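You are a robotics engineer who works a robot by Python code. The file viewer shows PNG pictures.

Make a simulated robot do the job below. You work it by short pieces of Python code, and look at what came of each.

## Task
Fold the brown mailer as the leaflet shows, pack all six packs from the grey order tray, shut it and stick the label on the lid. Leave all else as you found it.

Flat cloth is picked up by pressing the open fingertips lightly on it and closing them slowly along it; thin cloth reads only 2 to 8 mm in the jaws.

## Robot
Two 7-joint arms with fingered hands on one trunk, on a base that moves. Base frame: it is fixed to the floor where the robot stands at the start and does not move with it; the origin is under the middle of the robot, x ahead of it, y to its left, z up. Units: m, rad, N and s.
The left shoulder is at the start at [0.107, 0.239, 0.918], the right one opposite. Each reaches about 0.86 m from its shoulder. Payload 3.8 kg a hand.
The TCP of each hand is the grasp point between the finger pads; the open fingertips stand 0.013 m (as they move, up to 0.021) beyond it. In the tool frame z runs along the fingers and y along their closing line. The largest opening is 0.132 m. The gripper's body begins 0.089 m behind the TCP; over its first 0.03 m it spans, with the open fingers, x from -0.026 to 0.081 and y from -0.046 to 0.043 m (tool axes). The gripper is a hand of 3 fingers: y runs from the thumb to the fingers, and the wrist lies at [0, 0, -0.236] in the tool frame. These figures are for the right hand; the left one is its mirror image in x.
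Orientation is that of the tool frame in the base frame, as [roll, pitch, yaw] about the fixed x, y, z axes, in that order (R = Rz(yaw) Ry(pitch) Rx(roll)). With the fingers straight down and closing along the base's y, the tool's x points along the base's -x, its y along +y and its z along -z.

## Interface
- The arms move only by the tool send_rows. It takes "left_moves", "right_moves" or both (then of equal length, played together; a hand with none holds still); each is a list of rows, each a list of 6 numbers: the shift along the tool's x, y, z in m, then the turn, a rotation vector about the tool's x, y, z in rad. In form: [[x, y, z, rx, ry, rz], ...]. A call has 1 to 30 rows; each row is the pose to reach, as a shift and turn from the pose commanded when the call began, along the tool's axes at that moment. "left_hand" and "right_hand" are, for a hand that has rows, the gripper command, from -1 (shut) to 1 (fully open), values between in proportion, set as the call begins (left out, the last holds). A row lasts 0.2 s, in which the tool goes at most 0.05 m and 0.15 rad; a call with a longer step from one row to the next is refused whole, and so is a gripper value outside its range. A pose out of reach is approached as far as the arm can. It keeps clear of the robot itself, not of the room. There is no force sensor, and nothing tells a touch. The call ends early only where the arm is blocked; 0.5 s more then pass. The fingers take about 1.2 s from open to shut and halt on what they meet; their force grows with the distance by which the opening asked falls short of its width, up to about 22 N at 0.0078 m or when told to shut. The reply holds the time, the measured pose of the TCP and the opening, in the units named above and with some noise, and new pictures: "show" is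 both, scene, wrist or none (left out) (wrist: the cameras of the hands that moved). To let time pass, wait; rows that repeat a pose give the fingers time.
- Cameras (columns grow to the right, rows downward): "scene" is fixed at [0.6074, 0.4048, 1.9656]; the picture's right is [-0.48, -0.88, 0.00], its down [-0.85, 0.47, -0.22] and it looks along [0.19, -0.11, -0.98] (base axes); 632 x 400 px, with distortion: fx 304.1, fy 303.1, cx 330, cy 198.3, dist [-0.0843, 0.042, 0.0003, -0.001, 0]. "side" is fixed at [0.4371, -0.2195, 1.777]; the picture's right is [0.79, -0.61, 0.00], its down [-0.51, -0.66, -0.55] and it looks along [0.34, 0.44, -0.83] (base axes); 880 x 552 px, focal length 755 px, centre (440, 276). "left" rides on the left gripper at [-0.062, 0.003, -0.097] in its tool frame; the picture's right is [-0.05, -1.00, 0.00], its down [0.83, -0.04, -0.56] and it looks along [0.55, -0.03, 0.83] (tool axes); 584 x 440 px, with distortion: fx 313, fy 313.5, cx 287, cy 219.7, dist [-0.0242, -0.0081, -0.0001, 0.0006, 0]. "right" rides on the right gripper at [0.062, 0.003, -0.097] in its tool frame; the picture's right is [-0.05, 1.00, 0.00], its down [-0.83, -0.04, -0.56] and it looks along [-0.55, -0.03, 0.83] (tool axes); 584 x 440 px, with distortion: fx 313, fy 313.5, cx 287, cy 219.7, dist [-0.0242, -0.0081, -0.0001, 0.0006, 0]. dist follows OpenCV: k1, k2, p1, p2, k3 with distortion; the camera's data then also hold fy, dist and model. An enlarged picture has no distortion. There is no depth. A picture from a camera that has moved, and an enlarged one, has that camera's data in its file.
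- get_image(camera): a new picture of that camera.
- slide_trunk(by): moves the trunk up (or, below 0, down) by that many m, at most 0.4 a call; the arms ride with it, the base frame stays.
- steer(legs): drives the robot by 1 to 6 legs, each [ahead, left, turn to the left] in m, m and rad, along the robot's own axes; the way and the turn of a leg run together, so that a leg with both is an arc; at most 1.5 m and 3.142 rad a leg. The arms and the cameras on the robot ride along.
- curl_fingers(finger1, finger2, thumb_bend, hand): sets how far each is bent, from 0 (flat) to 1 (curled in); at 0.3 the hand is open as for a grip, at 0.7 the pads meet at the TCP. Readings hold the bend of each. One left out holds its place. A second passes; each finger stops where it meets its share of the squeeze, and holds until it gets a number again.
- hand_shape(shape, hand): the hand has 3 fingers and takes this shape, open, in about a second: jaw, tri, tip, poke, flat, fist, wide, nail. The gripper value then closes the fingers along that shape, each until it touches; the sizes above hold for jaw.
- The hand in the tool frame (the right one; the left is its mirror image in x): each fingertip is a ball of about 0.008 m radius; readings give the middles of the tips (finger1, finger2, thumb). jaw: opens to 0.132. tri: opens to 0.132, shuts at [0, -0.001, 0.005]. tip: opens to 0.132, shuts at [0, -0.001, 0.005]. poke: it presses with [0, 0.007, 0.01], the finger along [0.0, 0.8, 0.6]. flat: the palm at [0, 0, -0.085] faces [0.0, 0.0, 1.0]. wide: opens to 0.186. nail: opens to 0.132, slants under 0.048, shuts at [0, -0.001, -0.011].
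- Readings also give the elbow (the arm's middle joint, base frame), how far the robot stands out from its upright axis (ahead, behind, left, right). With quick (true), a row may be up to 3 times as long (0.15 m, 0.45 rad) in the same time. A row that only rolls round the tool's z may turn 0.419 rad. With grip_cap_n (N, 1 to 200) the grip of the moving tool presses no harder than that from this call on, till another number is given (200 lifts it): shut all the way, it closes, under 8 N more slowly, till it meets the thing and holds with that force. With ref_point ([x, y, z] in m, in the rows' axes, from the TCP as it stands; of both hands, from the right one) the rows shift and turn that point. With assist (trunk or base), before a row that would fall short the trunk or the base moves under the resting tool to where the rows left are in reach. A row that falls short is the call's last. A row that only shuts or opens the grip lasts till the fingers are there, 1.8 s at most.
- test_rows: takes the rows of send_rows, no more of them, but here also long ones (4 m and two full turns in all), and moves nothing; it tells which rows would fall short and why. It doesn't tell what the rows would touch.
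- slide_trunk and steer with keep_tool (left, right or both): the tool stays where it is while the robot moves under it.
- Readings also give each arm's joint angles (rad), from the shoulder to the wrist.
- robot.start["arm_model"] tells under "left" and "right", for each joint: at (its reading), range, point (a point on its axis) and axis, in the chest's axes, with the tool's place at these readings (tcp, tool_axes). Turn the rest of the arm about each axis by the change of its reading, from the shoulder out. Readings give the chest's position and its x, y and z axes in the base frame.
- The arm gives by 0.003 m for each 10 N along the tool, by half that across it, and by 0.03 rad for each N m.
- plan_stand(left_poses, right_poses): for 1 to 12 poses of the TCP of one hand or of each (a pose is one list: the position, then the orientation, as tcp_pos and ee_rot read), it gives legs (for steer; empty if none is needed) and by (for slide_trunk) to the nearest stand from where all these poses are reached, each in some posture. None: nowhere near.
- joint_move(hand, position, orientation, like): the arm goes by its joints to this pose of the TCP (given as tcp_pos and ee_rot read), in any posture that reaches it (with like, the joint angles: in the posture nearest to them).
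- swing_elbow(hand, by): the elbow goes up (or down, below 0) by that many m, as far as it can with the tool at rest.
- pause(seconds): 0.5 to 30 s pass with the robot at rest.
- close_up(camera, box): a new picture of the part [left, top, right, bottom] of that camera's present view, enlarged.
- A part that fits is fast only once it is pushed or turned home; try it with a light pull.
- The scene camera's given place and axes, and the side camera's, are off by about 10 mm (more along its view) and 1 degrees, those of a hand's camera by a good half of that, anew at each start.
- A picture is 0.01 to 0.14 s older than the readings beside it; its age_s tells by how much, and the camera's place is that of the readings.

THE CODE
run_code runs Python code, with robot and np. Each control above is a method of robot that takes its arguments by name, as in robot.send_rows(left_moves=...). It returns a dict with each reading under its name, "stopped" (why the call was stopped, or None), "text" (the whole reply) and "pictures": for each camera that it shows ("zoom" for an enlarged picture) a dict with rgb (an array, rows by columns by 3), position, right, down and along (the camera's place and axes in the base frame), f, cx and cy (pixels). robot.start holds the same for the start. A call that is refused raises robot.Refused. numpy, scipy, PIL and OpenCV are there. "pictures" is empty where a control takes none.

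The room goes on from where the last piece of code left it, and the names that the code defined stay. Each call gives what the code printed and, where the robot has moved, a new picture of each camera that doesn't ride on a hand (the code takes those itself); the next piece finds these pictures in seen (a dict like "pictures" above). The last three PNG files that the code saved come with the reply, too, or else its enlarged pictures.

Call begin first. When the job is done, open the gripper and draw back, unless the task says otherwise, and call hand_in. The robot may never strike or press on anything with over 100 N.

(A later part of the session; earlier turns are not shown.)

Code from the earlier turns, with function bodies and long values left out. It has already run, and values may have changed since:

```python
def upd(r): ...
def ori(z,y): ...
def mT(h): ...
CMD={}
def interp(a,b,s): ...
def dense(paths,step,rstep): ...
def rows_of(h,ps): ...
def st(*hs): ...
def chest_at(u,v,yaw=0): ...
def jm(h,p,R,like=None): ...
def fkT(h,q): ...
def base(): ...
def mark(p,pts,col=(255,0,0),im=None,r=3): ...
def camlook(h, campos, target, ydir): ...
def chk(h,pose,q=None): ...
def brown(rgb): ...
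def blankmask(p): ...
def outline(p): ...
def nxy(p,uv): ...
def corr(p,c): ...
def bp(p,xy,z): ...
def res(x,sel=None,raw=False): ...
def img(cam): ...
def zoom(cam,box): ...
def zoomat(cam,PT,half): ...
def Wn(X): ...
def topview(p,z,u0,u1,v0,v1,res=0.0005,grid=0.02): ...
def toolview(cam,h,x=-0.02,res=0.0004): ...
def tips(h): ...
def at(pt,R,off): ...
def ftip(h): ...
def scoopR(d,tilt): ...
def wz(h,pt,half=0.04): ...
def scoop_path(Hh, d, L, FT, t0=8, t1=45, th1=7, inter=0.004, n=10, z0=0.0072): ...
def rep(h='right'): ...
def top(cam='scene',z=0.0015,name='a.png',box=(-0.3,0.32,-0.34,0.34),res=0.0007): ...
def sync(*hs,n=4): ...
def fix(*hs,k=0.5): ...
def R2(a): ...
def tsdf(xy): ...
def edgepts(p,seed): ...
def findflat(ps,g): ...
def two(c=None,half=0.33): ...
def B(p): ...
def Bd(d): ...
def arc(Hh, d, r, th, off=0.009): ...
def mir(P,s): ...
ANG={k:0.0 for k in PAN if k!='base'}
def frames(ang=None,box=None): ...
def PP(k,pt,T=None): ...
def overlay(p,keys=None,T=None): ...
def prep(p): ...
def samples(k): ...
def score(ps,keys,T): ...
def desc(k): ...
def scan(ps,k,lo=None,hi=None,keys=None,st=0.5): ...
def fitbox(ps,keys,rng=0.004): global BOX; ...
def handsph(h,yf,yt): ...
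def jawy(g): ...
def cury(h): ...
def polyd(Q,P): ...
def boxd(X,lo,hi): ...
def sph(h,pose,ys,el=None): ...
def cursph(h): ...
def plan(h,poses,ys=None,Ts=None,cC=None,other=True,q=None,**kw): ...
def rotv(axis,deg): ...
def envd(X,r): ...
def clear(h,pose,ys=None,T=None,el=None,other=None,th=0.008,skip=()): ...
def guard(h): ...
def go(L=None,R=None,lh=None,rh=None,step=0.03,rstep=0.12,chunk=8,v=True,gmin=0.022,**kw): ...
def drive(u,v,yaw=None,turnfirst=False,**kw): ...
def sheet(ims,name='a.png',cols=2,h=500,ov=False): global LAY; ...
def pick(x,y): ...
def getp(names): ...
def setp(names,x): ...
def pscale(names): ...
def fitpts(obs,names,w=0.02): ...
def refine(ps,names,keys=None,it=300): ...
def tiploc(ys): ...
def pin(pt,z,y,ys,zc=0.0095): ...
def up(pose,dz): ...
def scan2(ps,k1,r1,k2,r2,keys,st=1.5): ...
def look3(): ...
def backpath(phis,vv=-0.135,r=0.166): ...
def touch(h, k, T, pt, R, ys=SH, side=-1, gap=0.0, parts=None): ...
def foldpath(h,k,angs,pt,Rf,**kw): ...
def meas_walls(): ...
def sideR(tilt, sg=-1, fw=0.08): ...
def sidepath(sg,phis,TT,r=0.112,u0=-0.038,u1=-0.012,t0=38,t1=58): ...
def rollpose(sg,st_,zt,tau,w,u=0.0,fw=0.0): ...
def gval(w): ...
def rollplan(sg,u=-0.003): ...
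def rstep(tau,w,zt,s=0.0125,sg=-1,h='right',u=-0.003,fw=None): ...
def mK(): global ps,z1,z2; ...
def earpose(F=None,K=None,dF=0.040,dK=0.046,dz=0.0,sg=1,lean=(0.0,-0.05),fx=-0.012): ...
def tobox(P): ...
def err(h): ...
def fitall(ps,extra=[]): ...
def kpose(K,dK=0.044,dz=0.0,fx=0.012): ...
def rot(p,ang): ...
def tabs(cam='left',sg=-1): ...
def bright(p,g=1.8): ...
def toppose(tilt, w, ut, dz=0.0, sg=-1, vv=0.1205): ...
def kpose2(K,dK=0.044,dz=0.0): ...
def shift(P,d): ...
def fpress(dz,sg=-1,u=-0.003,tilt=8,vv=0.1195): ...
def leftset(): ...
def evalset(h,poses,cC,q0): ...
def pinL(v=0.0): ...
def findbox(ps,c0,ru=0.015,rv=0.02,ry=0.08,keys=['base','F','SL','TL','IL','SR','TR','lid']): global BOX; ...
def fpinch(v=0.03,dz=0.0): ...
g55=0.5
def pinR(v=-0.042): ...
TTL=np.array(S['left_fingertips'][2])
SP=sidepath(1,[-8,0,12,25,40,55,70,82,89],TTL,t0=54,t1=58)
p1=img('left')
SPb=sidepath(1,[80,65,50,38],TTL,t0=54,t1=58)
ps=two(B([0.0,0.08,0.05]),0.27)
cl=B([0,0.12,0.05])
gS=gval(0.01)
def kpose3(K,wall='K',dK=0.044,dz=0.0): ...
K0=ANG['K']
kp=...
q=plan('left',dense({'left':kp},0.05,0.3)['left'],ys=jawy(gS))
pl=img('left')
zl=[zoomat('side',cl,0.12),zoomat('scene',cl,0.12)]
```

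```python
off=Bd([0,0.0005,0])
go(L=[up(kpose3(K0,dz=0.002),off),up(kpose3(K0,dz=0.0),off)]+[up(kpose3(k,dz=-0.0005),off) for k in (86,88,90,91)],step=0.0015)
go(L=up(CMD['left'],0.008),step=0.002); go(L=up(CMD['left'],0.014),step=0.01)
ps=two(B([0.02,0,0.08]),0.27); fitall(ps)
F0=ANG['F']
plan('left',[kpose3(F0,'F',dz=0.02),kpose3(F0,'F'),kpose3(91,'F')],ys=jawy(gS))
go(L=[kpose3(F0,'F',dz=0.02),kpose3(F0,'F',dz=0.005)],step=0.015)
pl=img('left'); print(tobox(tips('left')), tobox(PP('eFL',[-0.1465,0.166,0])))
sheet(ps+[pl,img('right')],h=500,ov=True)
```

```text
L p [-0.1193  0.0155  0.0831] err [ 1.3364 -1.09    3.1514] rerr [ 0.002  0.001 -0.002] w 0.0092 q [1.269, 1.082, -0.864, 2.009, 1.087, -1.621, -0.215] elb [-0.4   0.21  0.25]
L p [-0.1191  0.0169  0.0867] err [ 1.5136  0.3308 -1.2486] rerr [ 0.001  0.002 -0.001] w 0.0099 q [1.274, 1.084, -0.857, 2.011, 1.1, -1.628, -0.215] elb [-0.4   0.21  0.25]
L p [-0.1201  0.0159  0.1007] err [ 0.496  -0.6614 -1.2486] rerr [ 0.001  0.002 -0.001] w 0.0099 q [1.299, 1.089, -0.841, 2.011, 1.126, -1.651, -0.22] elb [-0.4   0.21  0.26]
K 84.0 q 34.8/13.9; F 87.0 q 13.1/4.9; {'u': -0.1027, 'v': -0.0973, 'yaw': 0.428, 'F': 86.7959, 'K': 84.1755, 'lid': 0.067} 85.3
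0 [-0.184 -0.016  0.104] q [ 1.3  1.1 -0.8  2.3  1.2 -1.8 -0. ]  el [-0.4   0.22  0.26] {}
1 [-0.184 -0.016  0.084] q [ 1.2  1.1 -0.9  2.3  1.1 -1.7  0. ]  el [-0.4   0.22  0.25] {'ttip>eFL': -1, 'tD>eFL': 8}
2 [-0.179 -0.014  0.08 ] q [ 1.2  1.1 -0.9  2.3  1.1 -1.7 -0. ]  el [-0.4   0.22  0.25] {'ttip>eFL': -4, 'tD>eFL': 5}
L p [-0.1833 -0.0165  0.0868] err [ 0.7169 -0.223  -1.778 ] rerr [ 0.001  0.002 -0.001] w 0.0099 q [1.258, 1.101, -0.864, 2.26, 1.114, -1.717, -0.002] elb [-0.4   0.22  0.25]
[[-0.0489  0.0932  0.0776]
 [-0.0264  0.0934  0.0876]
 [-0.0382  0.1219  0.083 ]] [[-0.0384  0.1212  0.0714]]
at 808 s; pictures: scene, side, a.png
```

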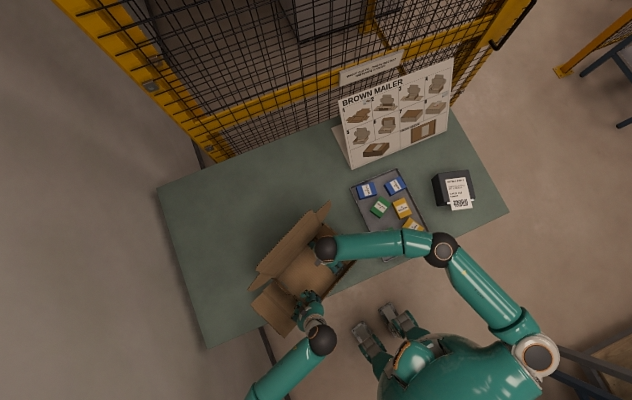

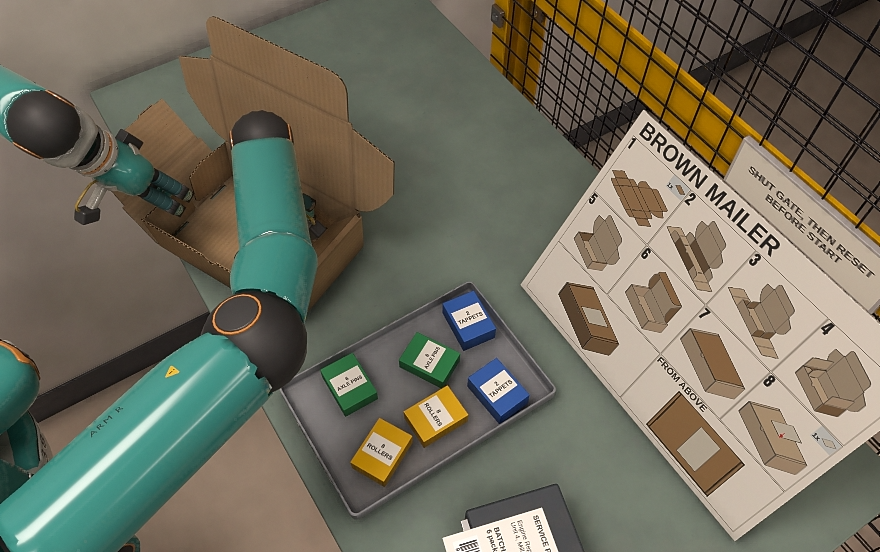

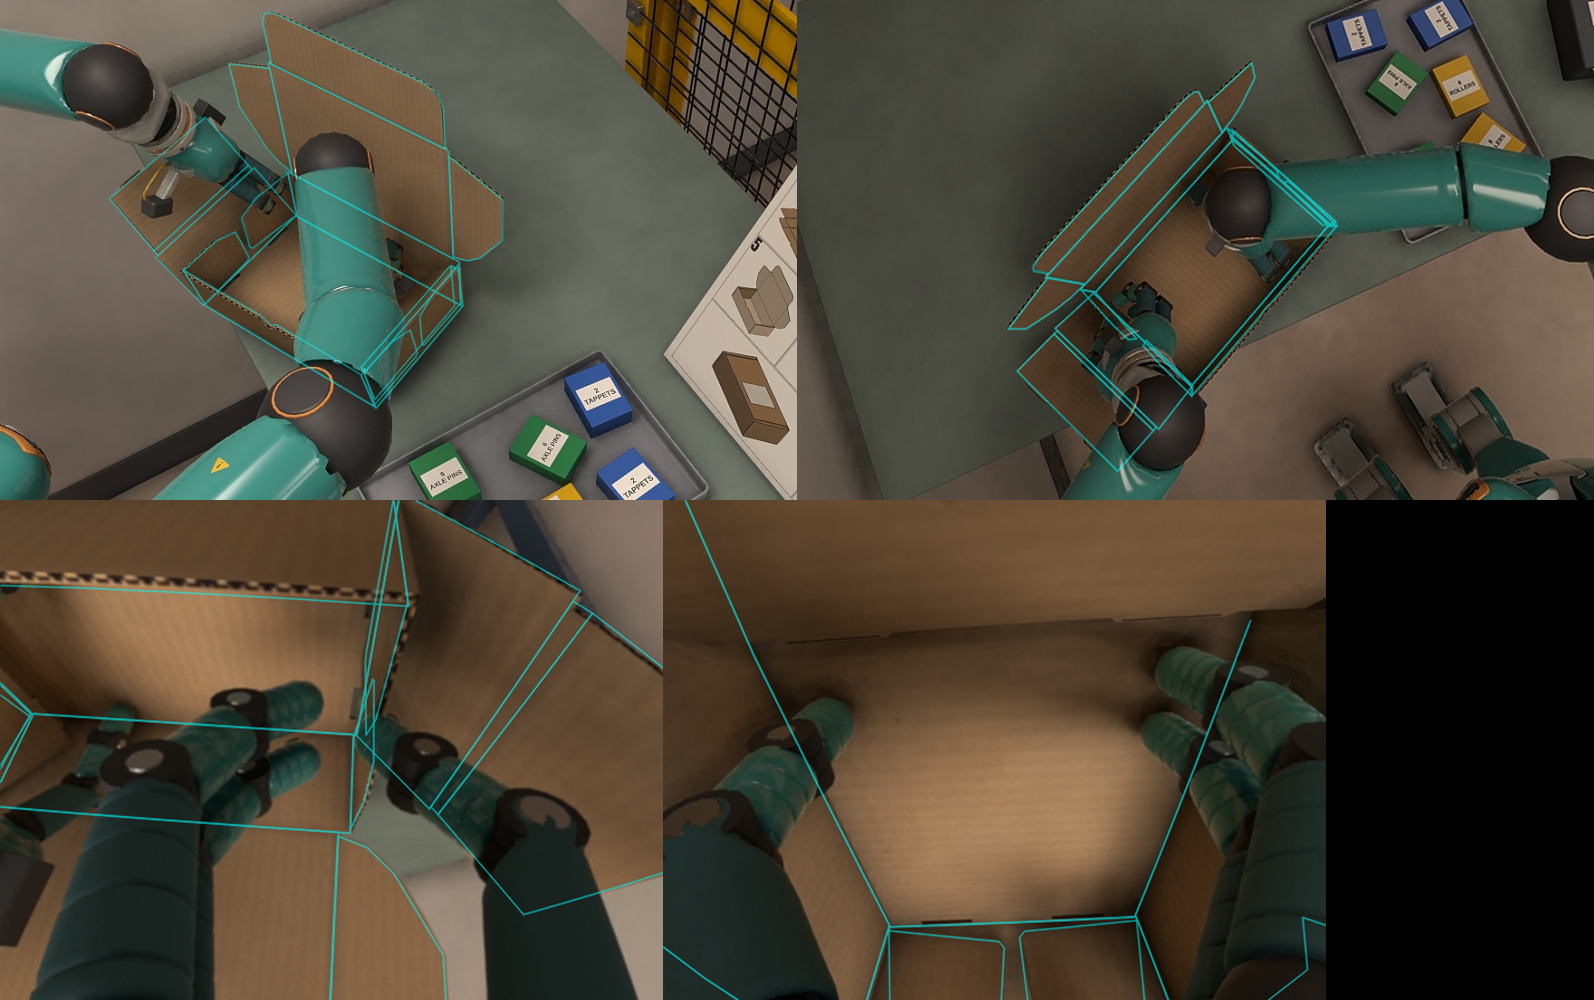

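```python
FWL=0.10
def rp(s,z,t,w,u=-0.003): return rollpose(1,s,z,t,w,u=u,fw=FWL)
w2=0.015
Lp1=[up(CMD['left'],0.10),rp(0.135,0.16,42,w2),rp(0.135,0.09,45,w2),rp(0.115,0.05,50,w2)]
q=plan('left',dense({'left':Lp1},0.05,0.3)['left'],ys=jawy(gval(w2)))
A3=[(0.07,0.045,52,0.02),(0.05,0.042,62,0.04),(0.03,0.041,70,0.06),(0.0125,0.041,70,0.06),(0.0125,0.041,48,0.06),(0.0125,0.041,36,0.06)]
plan('left',[rp(*a) for a in A3],ys=[jawy(gval(a[3])) for a in A3],q=q,skip=('SL','TL','IL','eFL','eKL'))
```

```text
0 [-0.184 -0.016  0.139] q [ 1.4  1.1 -0.8  2.3  1.3 -1.8 -0. ]  el [-0.4   0.22  0.28] {}
1 [-0.184 -0.016  0.189] q [ 1.5  1.1 -0.7  2.2  1.4 -1.9 -0. ]  el [-0.39  0.21  0.3 ] {}
2 [-0.193  0.032  0.184] q [ 1.2  1.4 -0.5  2.2  1.5 -1.6 -0.3]  el [-0.48  0.26  0.3 ] {}
3 [-0.201  0.08   0.179] q [ 0.7  1.5 -0.1  2.   1.8 -1.4 -0.6]  el [-0.54  0.28  0.27] {}
4 [-0.21   0.129  0.174] q [ 0.5  1.4  0.1  1.8  2.  -1.5 -0.8]  el [-0.57  0.28  0.23] {}
5 [-0.21   0.129  0.139] q [ 0.4  1.3  0.2  1.8  1.9 -1.4 -0.9]  el [-0.58  0.27  0.2 ] {}
6 [-0.21   0.129  0.104] q [ 0.4  1.2  0.1  1.8  1.9 -1.4 -1. ]  el [-0.59  0.27  0.18] {'fD>IL': 7}
7 [-0.202  0.112  0.065] q [ 0.3  1.1  0.1  1.8  1.9 -1.3 -1. ]  el [-0.59  0.26  0.15] {'fM>IL': 3, 'fD>IL': 5}
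0 [-0.183  0.07   0.062] q [ 0.4  1.1  0.   1.8  1.8 -1.3 -1. ]  el [-0.57  0.25  0.13] {}
1 [-0.174  0.051  0.069] q [ 0.4  1.   0.1  1.8  1.9 -1.2 -1. ]  el [-0.57  0.23  0.1 ] {}
2 [-0.166  0.033  0.079] q [ 0.4  0.9  0.1  1.8  1.9 -1.2 -1.1]  el [-0.57  0.21  0.08] {}
3 [-0.159  0.017  0.079] q [ 0.4  0.9  0.   1.8  1.9 -1.2 -1. ]  el [-0.56  0.21  0.08] {}
4 [-0.153  0.005  0.073] q [ 0.6  1.  -0.1  1.9  1.6 -1.3 -0.7]  el [-0.52  0.23  0.13] {}
5 [-0.151 -0.001  0.067] q [ 0.7  1.  -0.3  1.9  1.5 -1.4 -0.5]  el [-0.48  0.23  0.15] {}
at 808 s; pictures: none, as the robot has not moved
```

```python
go(L=Lp1[:2],lh=gval(w2),chunk=4); go(L=Lp1[2:],step=0.02,chunk=3)
for a in A3[:4]:
    go(L=rp(*a),lh=gval(a[3]),step=0.006,rstep=0.04)
st('right')
ps=two(B([0.02,0.03,0.08]),0.27); fitall(ps)
sheet(ps+[img('left'),img('right')],h=500)
```

```text
L p [-0.2081  0.1305  0.1733] err [ 1.4239  1.8429 -0.6985] rerr [ 0.004 -0.005 -0.001] w 0.014 q [0.787, 1.808, -0.567, 1.787, 2.424, -1.061, -1.155] elb [-0.59  0.28  0.36]
L p [-0.2013  0.1147  0.0651] err [ 0.7669  2.4126 -0.0981] rerr [ 0.002  0.003 -0.003] w 0.014 q [0.576, 1.639, -0.609, 1.768, 2.471, -0.853, -1.395] elb [-0.58  0.28  0.3 ]
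L p [-0.1819  0.0713  0.0626] err [1.1259 0.7937 0.1774] rerr [-0.    -0.001 -0.004] w 0.019 q [0.675, 1.557, -0.688, 1.817, 2.384, -0.775, -1.286] elb [-0.56  0.28  0.28]
L p [-0.174   0.0496  0.0681] err [ 0.1019 -1.3038 -1.374 ] rerr [-0.    -0.003 -0.004] w 0.0397 q [0.571, 1.464, -0.586, 1.784, 2.525, -0.761, -1.429] elb [-0.56  0.28  0.25]
L p [-0.1659  0.0337  0.0777] err [ 0.1183  0.5806 -1.3093] rerr [-0.001 -0.004 -0.007] w 0.0615 q [0.457, 1.307, -0.394, 1.759, 2.477, -0.81, -1.414] elb [-0.57  0.27  0.2 ]
L p [-0.1592  0.0167  0.0791] err [-0.4434 -0.4796  0.0907] rerr [-0.001 -0.004 -0.008] w 0.0586 q [0.501, 1.285, -0.431, 1.777, 2.436, -0.777, -1.37] elb [-0.56  0.27  0.19]
R p [-0.0839 -0.1337  0.0158] err [0.889  0.3229 5.3281] rerr [-0.002 -0.007 -0.001] w 0.0994 q [1.803, 0.34, -1.518, 1.042, 1.78, -1.333, -2.356] elb [-0.2  -0.41  0.3 ]
K 84.0 q 31.0/13.5; F 86.5 q 14.7/7.1; {'u': -0.1008, 'v': -0.097, 'yaw': 0.4262, 'F': 85.3914, 'K': 84.0585, 'lid': 0.6435} 76.8
at 821 s; pictures: scene, side, a.png
```

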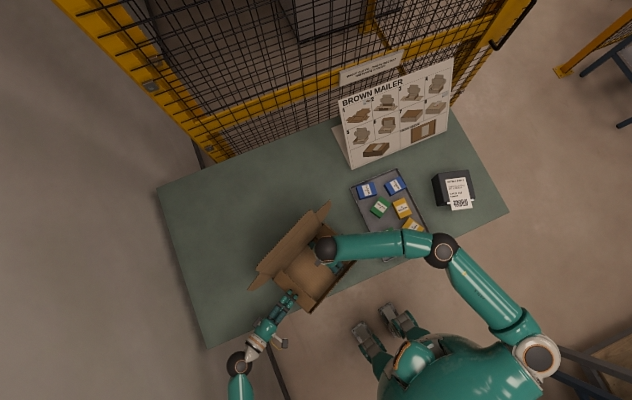

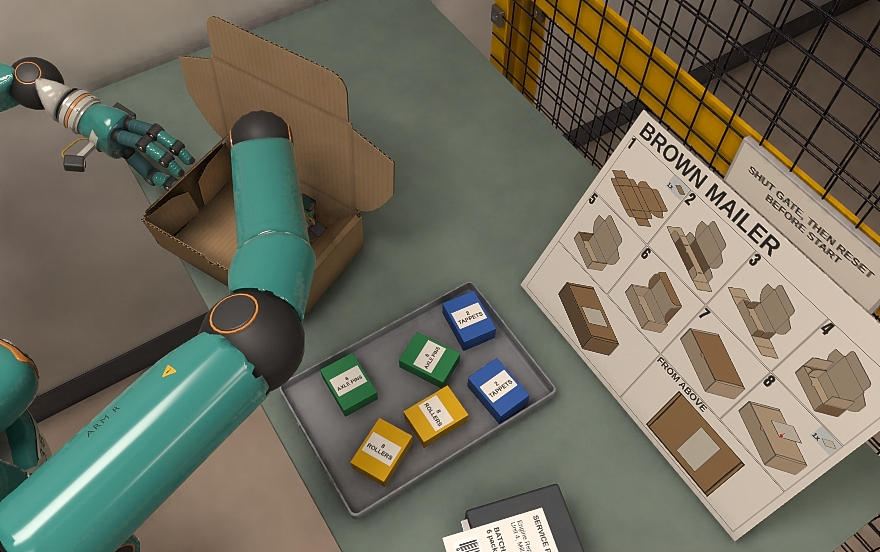

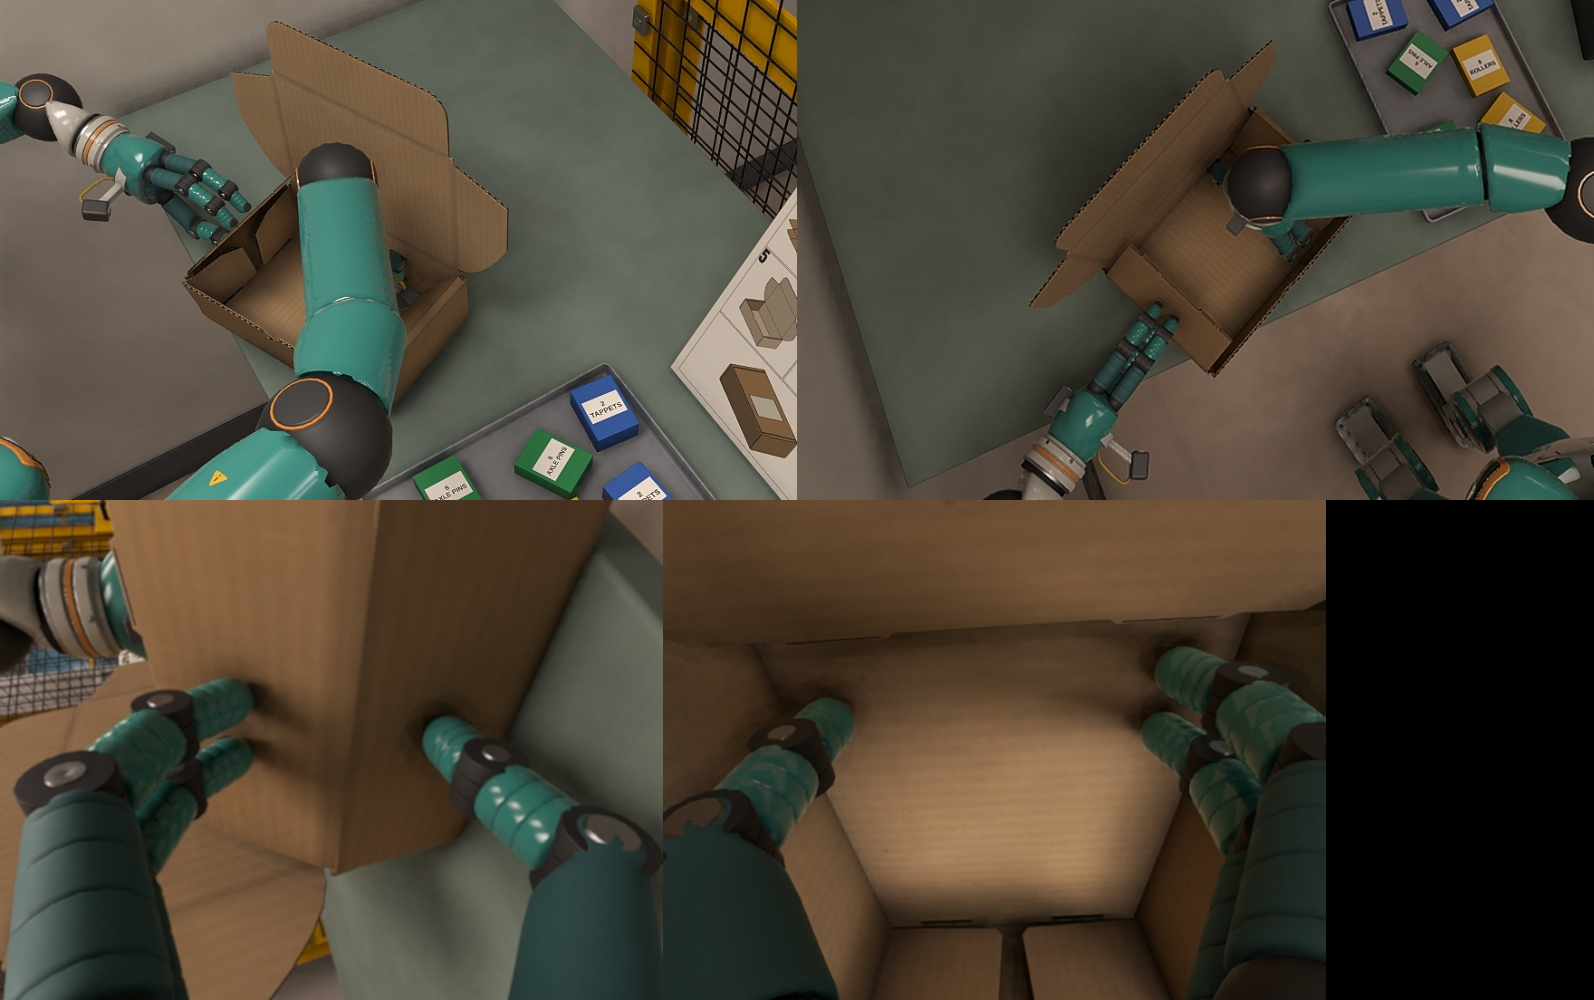

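```python
BOX=np.array([-0.1022,-0.097,0.427]); ANG.update(F=86.5,K=84,lid=0.3)
go(L=[rp(0.0125,0.041,56,0.06),rp(0.0125,0.041,38,0.06)],step=0.008,rstep=0.05)
ANG.update(SL=90,TL=45,IL=38,SR=88,TR=55,IR=70)
gW=gval(0.022)
def wingpose(K,lid=0.0,v=-0.118,z=0.165,tilt=62,du=0.0,sg=-1):
    T=frames({**ANG,'K':K,'lid':lid}); p=PP('lid',[0.0785+z,v,0],T); a=np.radians(tilt)
    return up(at(p,ori(Bd([0.0,-sg*np.sin(a),-np.cos(a)]),Bd([-1,0,0])),[0,0,0.004]),Bd([du,0,0]))
WP=wingpose(84,0.3)
Rw=[up(pinR(),0.02),up(pinR(),Bd([-0.005,0,0.13])),(B([-0.01,-0.16,0.19]),interp(pinR(),WP,0.5)[1]),up(WP,Bd([-0.02,-0.095,0.02])),up(WP,Bd([0,-0.085,0.015]))]
q=plan('right',dense({'right':Rw},0.05,0.3)['right'],ys=jawy(g55))
plan('right',[up(WP,Bd([0,-0.04,0.007])),WP,wingpose(90,0,du=-0.012)],ys=jawy(gW),q=q)
sheet([img('left'),img('right')]+two(B([0.02,0.03,0.08]),0.27),h=500,ov=True)
```

```text
L p [-0.151   0.0028  0.0672] err [-0.6959  2.2397 -0.9472] rerr [-0.004 -0.006 -0.007] w 0.0591 q [1.045, 1.403, -0.857, 1.93, 1.822, -0.897, -0.642] elb [-0.49  0.27  0.27]
0 [-0.084 -0.135  0.034] q [ 1.8  0.4 -1.5  1.1  1.8 -1.4 -2.4]  el [-0.2  -0.42  0.31] {'ftip>IR': 4, 'fD>IR': -1}
1 [-0.085 -0.136  0.071] q [ 1.9  0.4 -1.5  1.1  1.8 -1.4 -2.3]  el [-0.2  -0.42  0.33] {}
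2 [-0.087 -0.136  0.108] q [ 1.9  0.4 -1.4  1.1  1.9 -1.5 -2.3]  el [-0.2  -0.42  0.35] {}
3 [-0.088 -0.137  0.144] q [ 2.   0.4 -1.4  1.1  1.9 -1.5 -2.3]  el [-0.21 -0.42  0.37] {}
4 [-0.074 -0.174  0.16 ] q [ 1.9  0.6 -1.3  1.2  2.  -1.5 -2.4]  el [-0.19 -0.48  0.37] {}
5 [-0.06  -0.21   0.175] q [ 1.8  0.7 -1.3  1.2  2.  -1.5 -2.5]  el [-0.19 -0.54  0.35] {}
6 [-0.045 -0.247  0.19 ] q [ 1.7  0.8 -1.2  1.2  2.1 -1.5 -2.7]  el [-0.2  -0.58  0.34] {}
7 [-0.011 -0.252  0.189] q [ 1.7  0.8 -1.1  0.9  2.2 -1.5 -2.8]  el [-0.19 -0.56  0.32] {}
8 [ 0.022 -0.258  0.188] q [ 1.6  0.5 -0.4  0.5  1.7 -1.8 -3. ] E0.002 el [-0.19 -0.5   0.28] {}
9 [ 0.056 -0.263  0.187] q [ 1.5  0.5 -0.1  0.5  1.6 -1.8 -3. ] E0.033 el [-0.19 -0.5   0.26] {}
10 [ 0.07  -0.246  0.182] q [ 1.5  0.5 -0.1  0.5  1.6 -1.8 -3. ] E0.045 el [-0.19 -0.49  0.26] {}
0 [ 0.051 -0.205  0.174] q [ 1.5  0.4 -0.2  0.5  1.6 -1.7 -3. ] E0.034 el [-0.19 -0.47  0.26] {}
1 [ 0.035 -0.168  0.167] q [ 1.6  0.3 -0.2  0.4  1.6 -1.7 -3. ] E0.026 el [-0.19 -0.45  0.25] {}
2 [ 0.009 -0.18   0.168] q [ 1.5  0.3 -0.2  0.5  1.6 -1.7 -3. ] E0.004 el [-0.19 -0.46  0.25] {'ttip>lid': 0, 'tD>lid': 3, 'ttip>wR': 0, 'tM>wR': -7, 'tP>wR': -3, 'tD>wR': -8}
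at 824 s; pictures: scene, side, a.png
```

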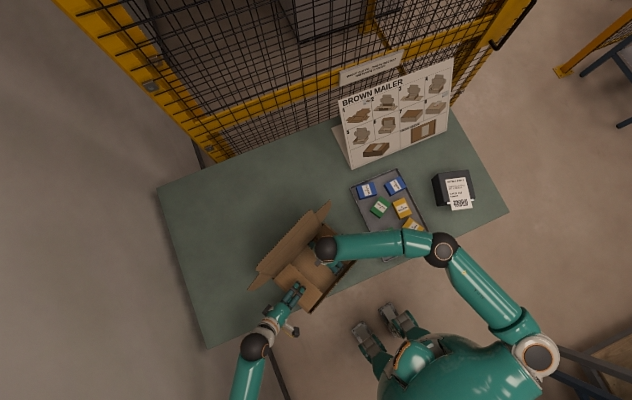

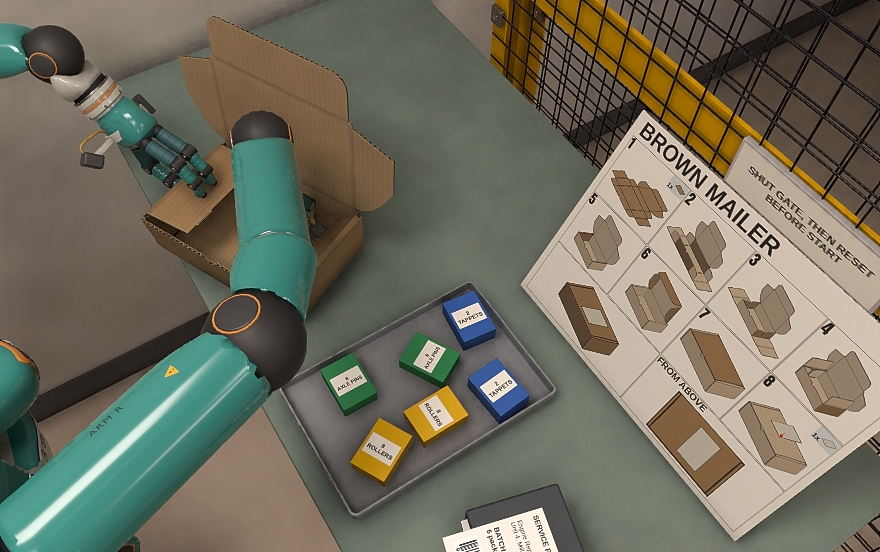

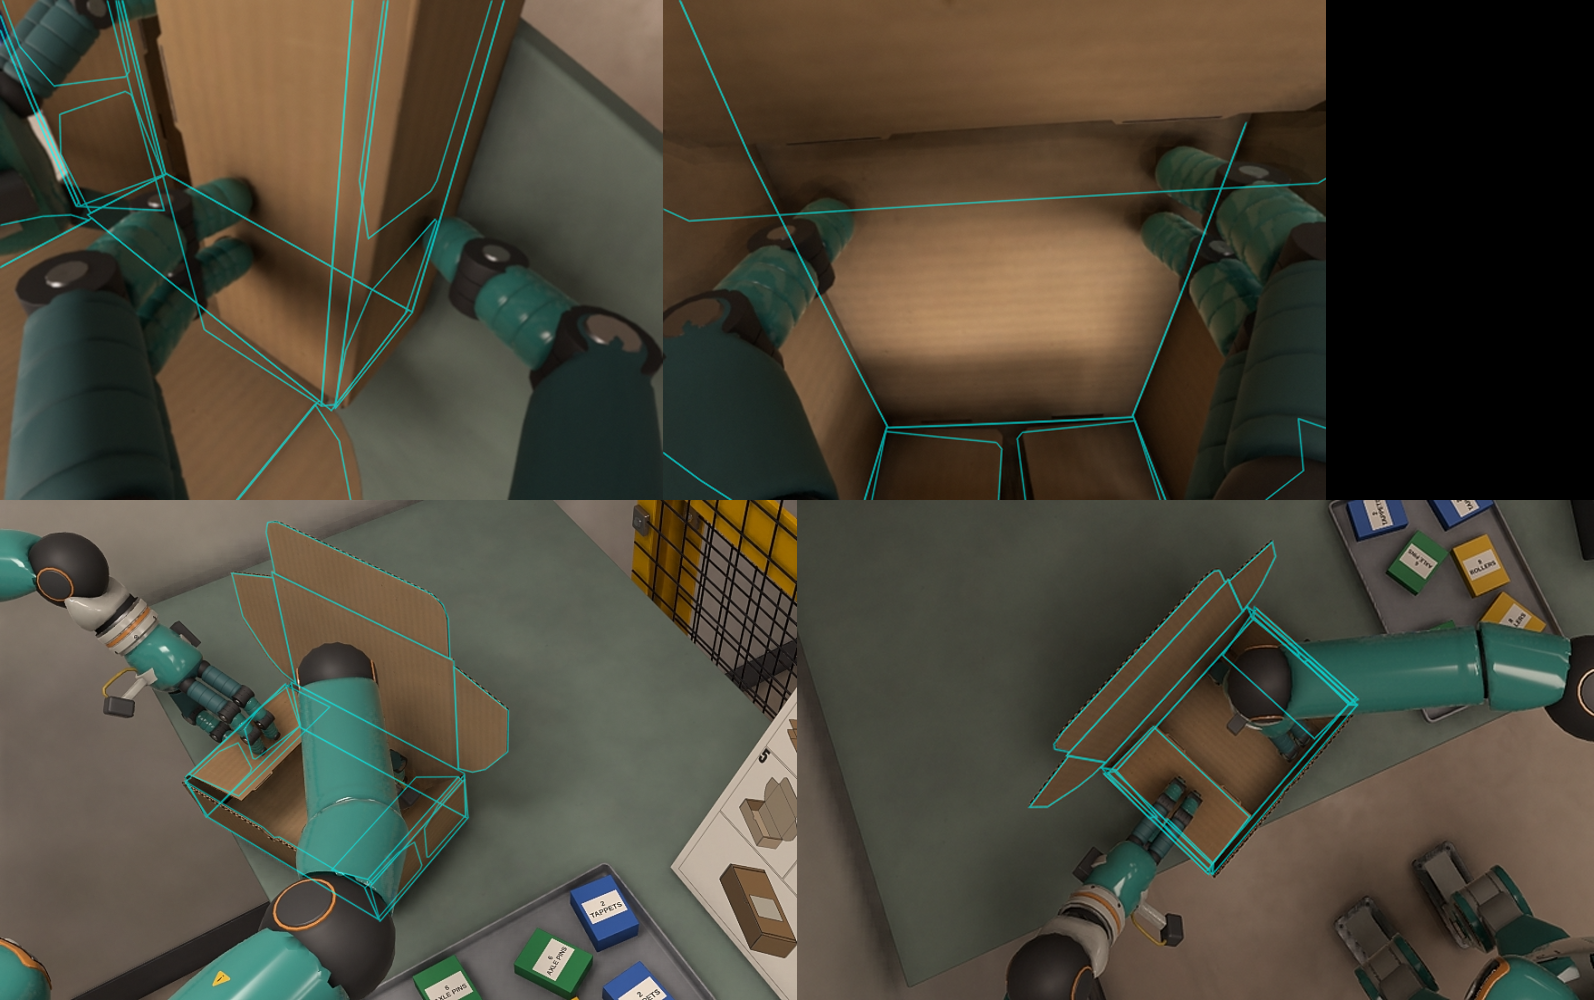

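```python
ANG.update(IR=80)
def tuckpose(K,lid=0.0,tuck=0.0,v=-0.065,r=0.352,lean=0.4,du=0.0,dz=0.0):
    T=frames({**ANG,'K':K,'lid':lid,'tuck':tuck}); p=PP('tuck',[r,v,0],T)
    return up(at(p,ori(Bd([lean,0.12,-1]),Bd([-1,0,0])),[0,0,0.004]),Bd([du,0,dz]))
gW=gval(0.024)
TP=tuckpose(84,0.3)
Rw=[up(pinR(),0.02),up(pinR(),Bd([-0.005,0,0.13])),up(TP,Bd([-0.11,0,0.0])),up(TP,Bd([-0.08,0,0.05]))]
q=plan('right',dense({'right':Rw},0.06,0.3)['right'],ys=jawy(g55))
q=plan('right',[up(TP,0.05),up(TP,0.02),TP],ys=jawy(gW),q=q)
plan('right',[tuckpose(90,0,du=-0.011)],ys=jawy(gW),q=q,Ts=[frames({**ANG,'K':90})])
```

```text
0 [-0.084 -0.135  0.034] q [ 1.8  0.4 -1.5  1.1  1.8 -1.4 -2.4]  el [-0.2  -0.42  0.31] {'ftip>IR': 7}
1 [-0.086 -0.136  0.089] q [ 1.9  0.4 -1.5  1.1  1.8 -1.4 -2.3]  el [-0.2  -0.42  0.34] {}
2 [-0.088 -0.137  0.144] q [ 2.   0.4 -1.4  1.1  1.9 -1.5 -2.3]  el [-0.21 -0.42  0.37] {}
3 [-0.086 -0.144  0.189] q [ 2.   0.5 -1.4  1.2  1.8 -1.5 -2.3]  el [-0.21 -0.45  0.4 ] {}
4 [-0.083 -0.152  0.233] q [ 2.1  0.6 -1.4  1.4  1.8 -1.4 -2.2]  el [-0.21 -0.48  0.43] {}
5 [-0.08  -0.159  0.277] q [ 2.2  0.7 -1.3  1.5  1.7 -1.4 -2.1]  el [-0.22 -0.51  0.45] {}
6 [-0.053 -0.146  0.327] q [ 2.2  0.6 -1.3  1.2  1.8 -1.5 -2.3]  el [-0.23 -0.47  0.46] {}
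0 [ 0.02  -0.113  0.327] q [ 2.2  0.3 -1.3  0.5  1.8 -1.5 -2.7]  el [-0.25 -0.37  0.44] {}
1 [ 0.02  -0.113  0.297] q [ 2.2  0.4 -1.3  0.7  1.8 -1.5 -2.6]  el [-0.23 -0.39  0.43] {}
2 [ 0.02  -0.113  0.277] q [ 2.1  0.4 -1.4  0.7  1.8 -1.4 -2.5]  el [-0.23 -0.4   0.42] {'ftip>tuck': 8}
0 [-0.015 -0.129  0.278] q [ 2.1  0.5 -1.4  1.1  1.7 -1.4 -2.4]  el [-0.22 -0.45  0.43] {'ttip>tuck': 1, 'tD>tuck': 1}
at 824 s; pictures: none, as the robot has not moved
```

```python
go(R=Rw[0],step=0.006); go(R=Rw[1:],step=0.03); st('left')
ps=two(B([0.02,0.0,0.1]),0.27); fitall(ps)
TP=tuckpose(ANG['K'],ANG['lid'])
go(R=[up(TP,0.05)],rh=gW,step=0.02); go(R=[up(TP,0.02),TP],step=0.01)
ps=two(B([0.02,0.0,0.1]),0.27); pr=img('right'); fitall(ps,[pr])
sheet([img('left'),pr]+ps,h=500,ov=True)
```

```text
R p [-0.0834 -0.1347  0.0341] err [ 0.4807  0.1575 -0.3719] rerr [-0.002 -0.002 -0.   ] w 0.1 q [1.833, 0.363, -1.492, 1.058, 1.789, -1.368, -2.351] elb [-0.2  -0.42  0.31]
R p [-0.057  -0.1453  0.3255] err [-4.2548  1.091  -1.2998] rerr [-0.001 -0.    -0.005] w 0.1 q [2.22, 0.627, -1.326, 1.203, 1.798, -1.473, -2.267] elb [-0.23 -0.47  0.46]
L p [-0.1508  0.0016  0.067 ] err [-0.492   1.053  -1.1472] rerr [-0.002 -0.002 -0.009] w 0.0597 q [1.044, 1.4, -0.86, 1.929, 1.819, -0.899, -0.641] elb [-0.49  0.27  0.27]
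K 84.0 q 25.7/11.4; F 94.0 q 11.1/7.3; {'u': -0.1023, 'v': -0.098, 'yaw': 0.4269, 'F': 93.6439, 'K': 84.0524, 'lid': 0.1447} 74.5
R p [ 0.0201 -0.114   0.3253] err [-0.1496  0.2096 -1.4707] rerr [-0.002  0.001 -0.003] w 0.038 q [2.231, 0.283, -1.311, 0.445, 1.763, -1.525, -2.69] elb [-0.25 -0.37  0.44]
R p [ 0.0202 -0.1154  0.2744] err [-0.028  -1.1851 -2.3707] rerr [ 0.001 -0.    -0.006] w 0.0234 q [2.147, 0.398, -1.361, 0.75, 1.756, -1.414, -2.531] elb [-0.22 -0.4   0.42]
K 84.0 q 22.5/9.9; F 94.0 q 16.8/10.6; {'u': -0.1035, 'v': -0.0973, 'yaw': 0.4277, 'F': 94.3622, 'K': 83.9496, 'lid': -0.1317} 97.1
at 833 s; pictures: scene, side, a.png
```

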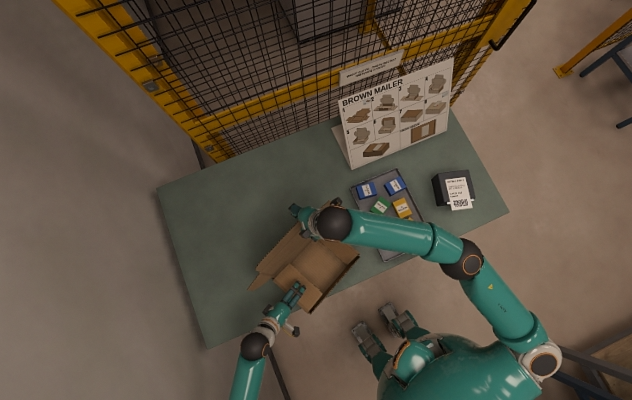

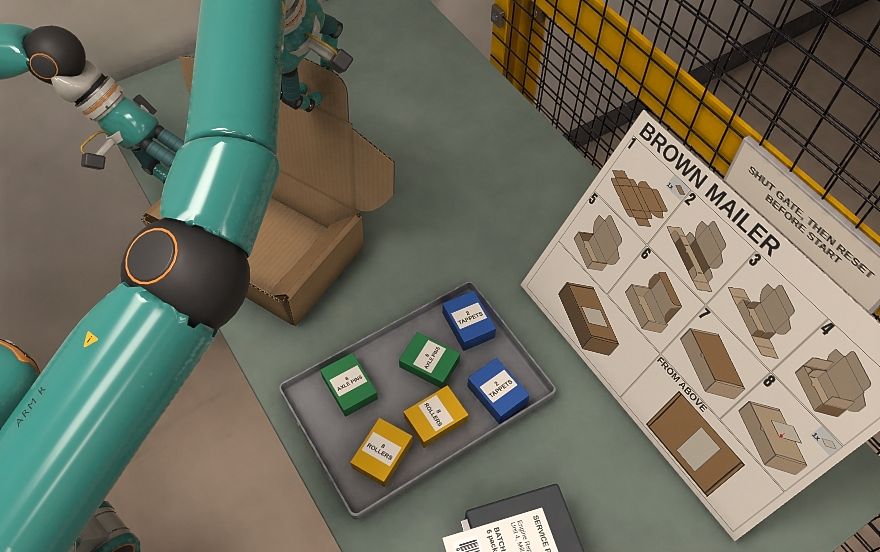

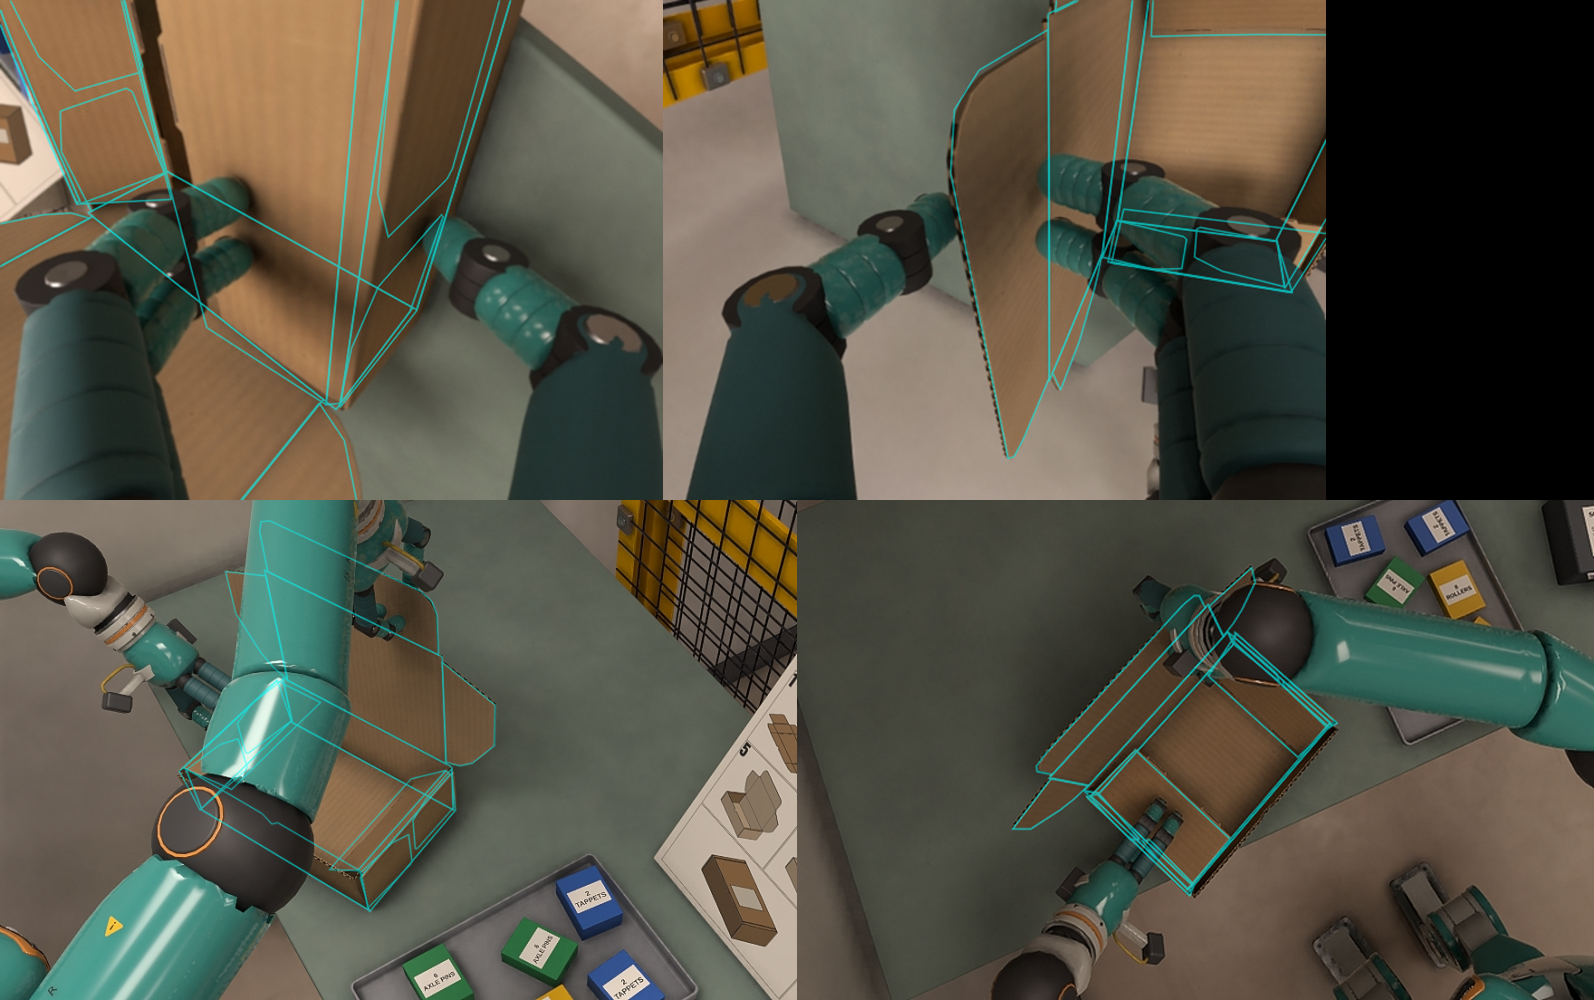

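```python
ANG['F']=86
go(R=tuckpose(90,0,du=-0.012),step=0.004)
def fitK(extra=[]):
    global ps,zk
    ps=two(B([0.02,0.0,0.1]),0.27); zk=[zoomat('side',B([0.08,-0.12,0.07]),0.07),zoomat('scene',B([0.08,0.12,0.07]),0.07)]
    scan2(ps+zk+extra,'K',(82,93),'lid',(-3,12),['K','lid','wL','wR'],st=1.0)
    refine(ps+zk+extra,['K','lid','tuck'],keys=['K','lid','wL','wR','tuck'])
pr=img('right'); fitK([pr])
sheet(zk+[pr,ps[1]],h=500,ov=True)
```

```text
R p [-0.0165 -0.131   0.278 ] err [ 0.7584 -1.1731 -0.1911] rerr [ 0.001 -0.001 -0.007] w 0.0233 q [2.138, 0.545, -1.346, 1.075, 1.737, -1.408, -2.346] elb [-0.22 -0.45  0.43]
K lid (np.float64(32.32975911120425), np.float64(90.0), np.float64(0.0))
{'K': 89.5221, 'lid': 0.63, 'tuck': 0.9483} 51.9
at 836 s; pictures: scene, side, a.png
```

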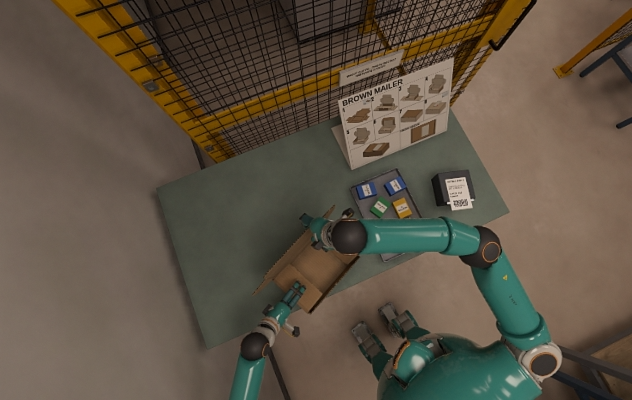

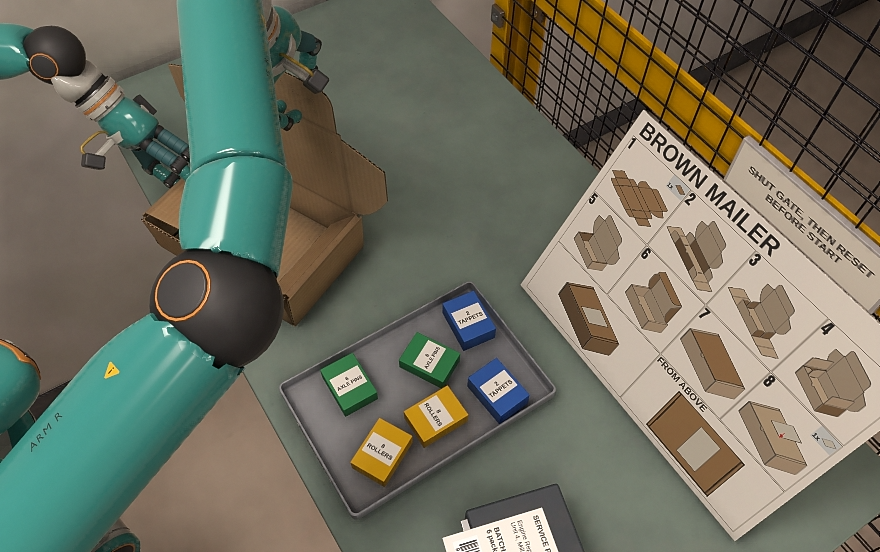

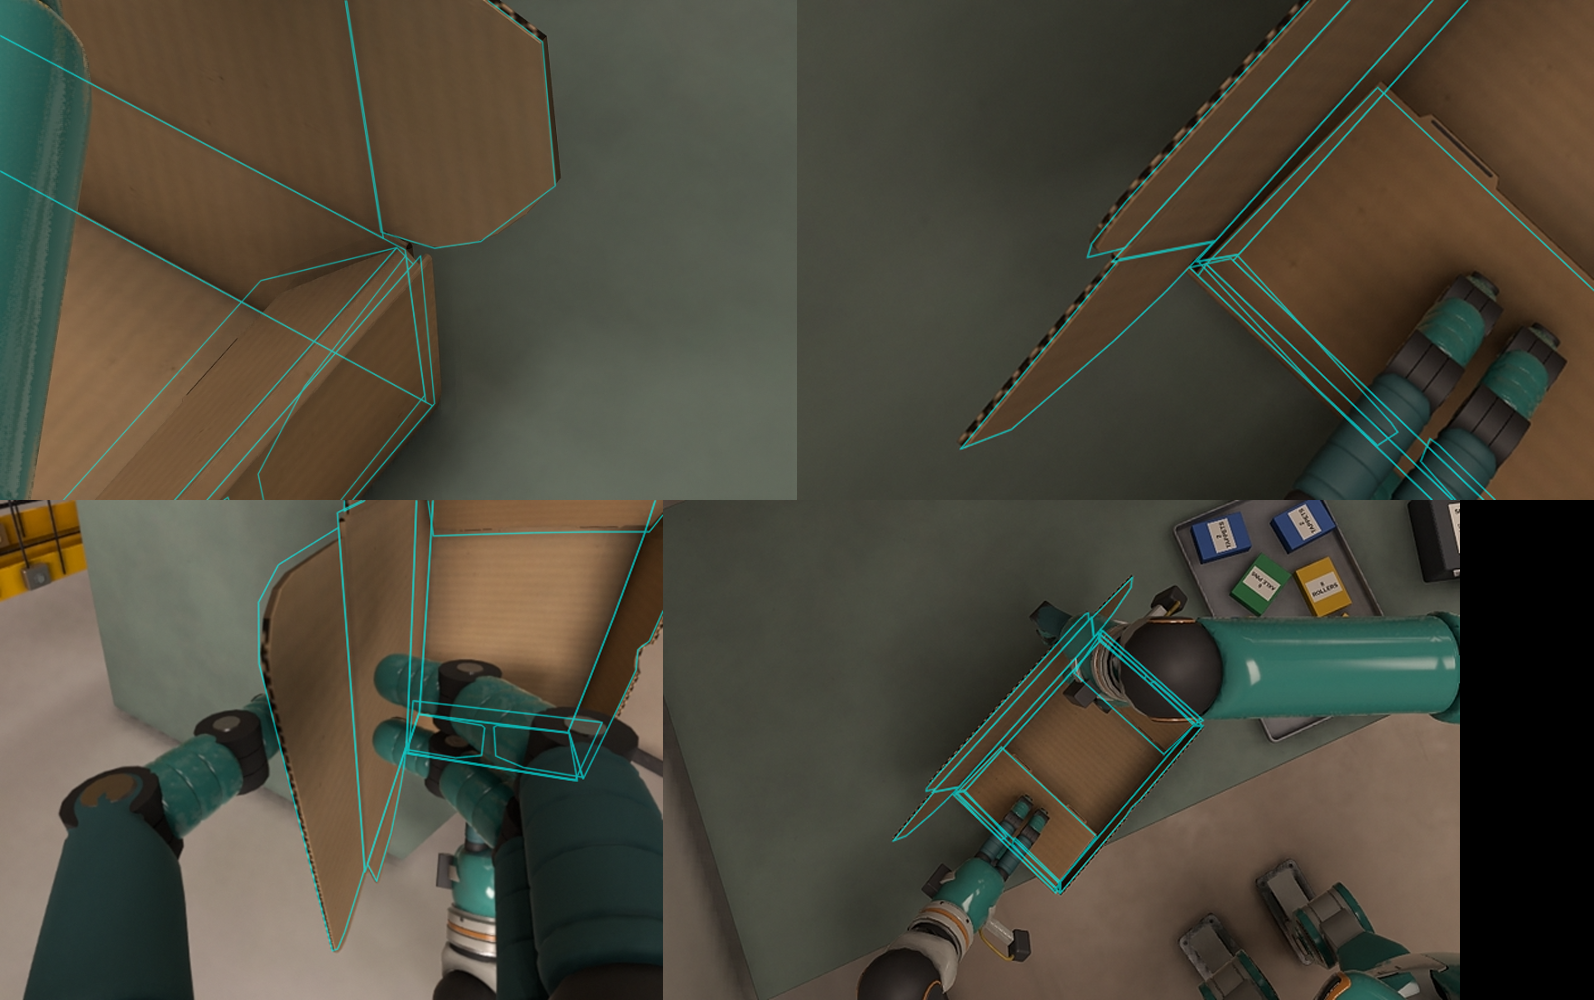

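```python
upd(robot.curl_fingers(finger1=0.12,finger2=0.12,hand='right'))
def rollth(th,r,zt,s=0.0118):
    a=np.radians(th); b=np.array([-0.0065,0.0745])+r*np.array([-np.cos(a),-np.sin(a)])+0.0095*np.array([-np.sin(a),np.cos(a)])
    d=b-[s,zt]; return np.degrees(np.arctan2(d[1],-d[0])),np.linalg.norm(d)-0.017,zt,s
RS=[(10,0.046,0.041),(25,0.049,0.039),(40,0.052,0.035),(55,0.054,0.030),(68,0.056,0.024),(78,0.057,0.020),(85,0.058,0.0175)]
for a in RS[:4]:
    t,w,z,s=rollth(*a); rstep(t,w,z,s=s,sg=1,h='left',u=-0.004,fw=FWL)
    if np.abs(err('left')).max()>3.8: print('resist'); break
pr=img('right'); pl=img('left')
ce=B([0.07,0.12,0.072])
sheet([pl,pr,zoomat('scene',ce,0.03),zoomat('side',B([-0.07,0.12,0.072]),0.03)],h=500)
```

```text
L p [-0.149  -0.0029  0.0609] err [ 2.1264  0.5964 -1.28  ] rerr [-0.    -0.001 -0.004] w 0.0568 q [1.175, 1.34, -0.934, 1.946, 1.658, -1.061, -0.464] elb [-0.47  0.26  0.28]
L p [-0.1507 -0.0041  0.0549] err [-0.1212  0.5507  0.2779] rerr [-0.     0.001  0.   ] w 0.0513 q [1.272, 1.264, -0.997, 1.929, 1.564, -1.218, -0.365] elb [-0.44  0.24  0.28]
L p [-0.1501 -0.0038  0.0457] err [0.7477 0.2497 0.0252] rerr [-0.006 -0.002 -0.003] w 0.0472 q [1.337, 1.197, -1.052, 1.906, 1.501, -1.337, -0.307] elb [-0.41  0.23  0.28]
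L p [-0.1518 -0.0011  0.0367] err [ 0.4251  0.0315 -0.1675] rerr [ 0.004  0.001 -0.001] w 0.0358 q [1.395, 1.145, -1.124, 1.885, 1.456, -1.421, -0.267] elb [-0.4   0.22  0.28]
at 843 s; pictures: scene, side, a.png
```

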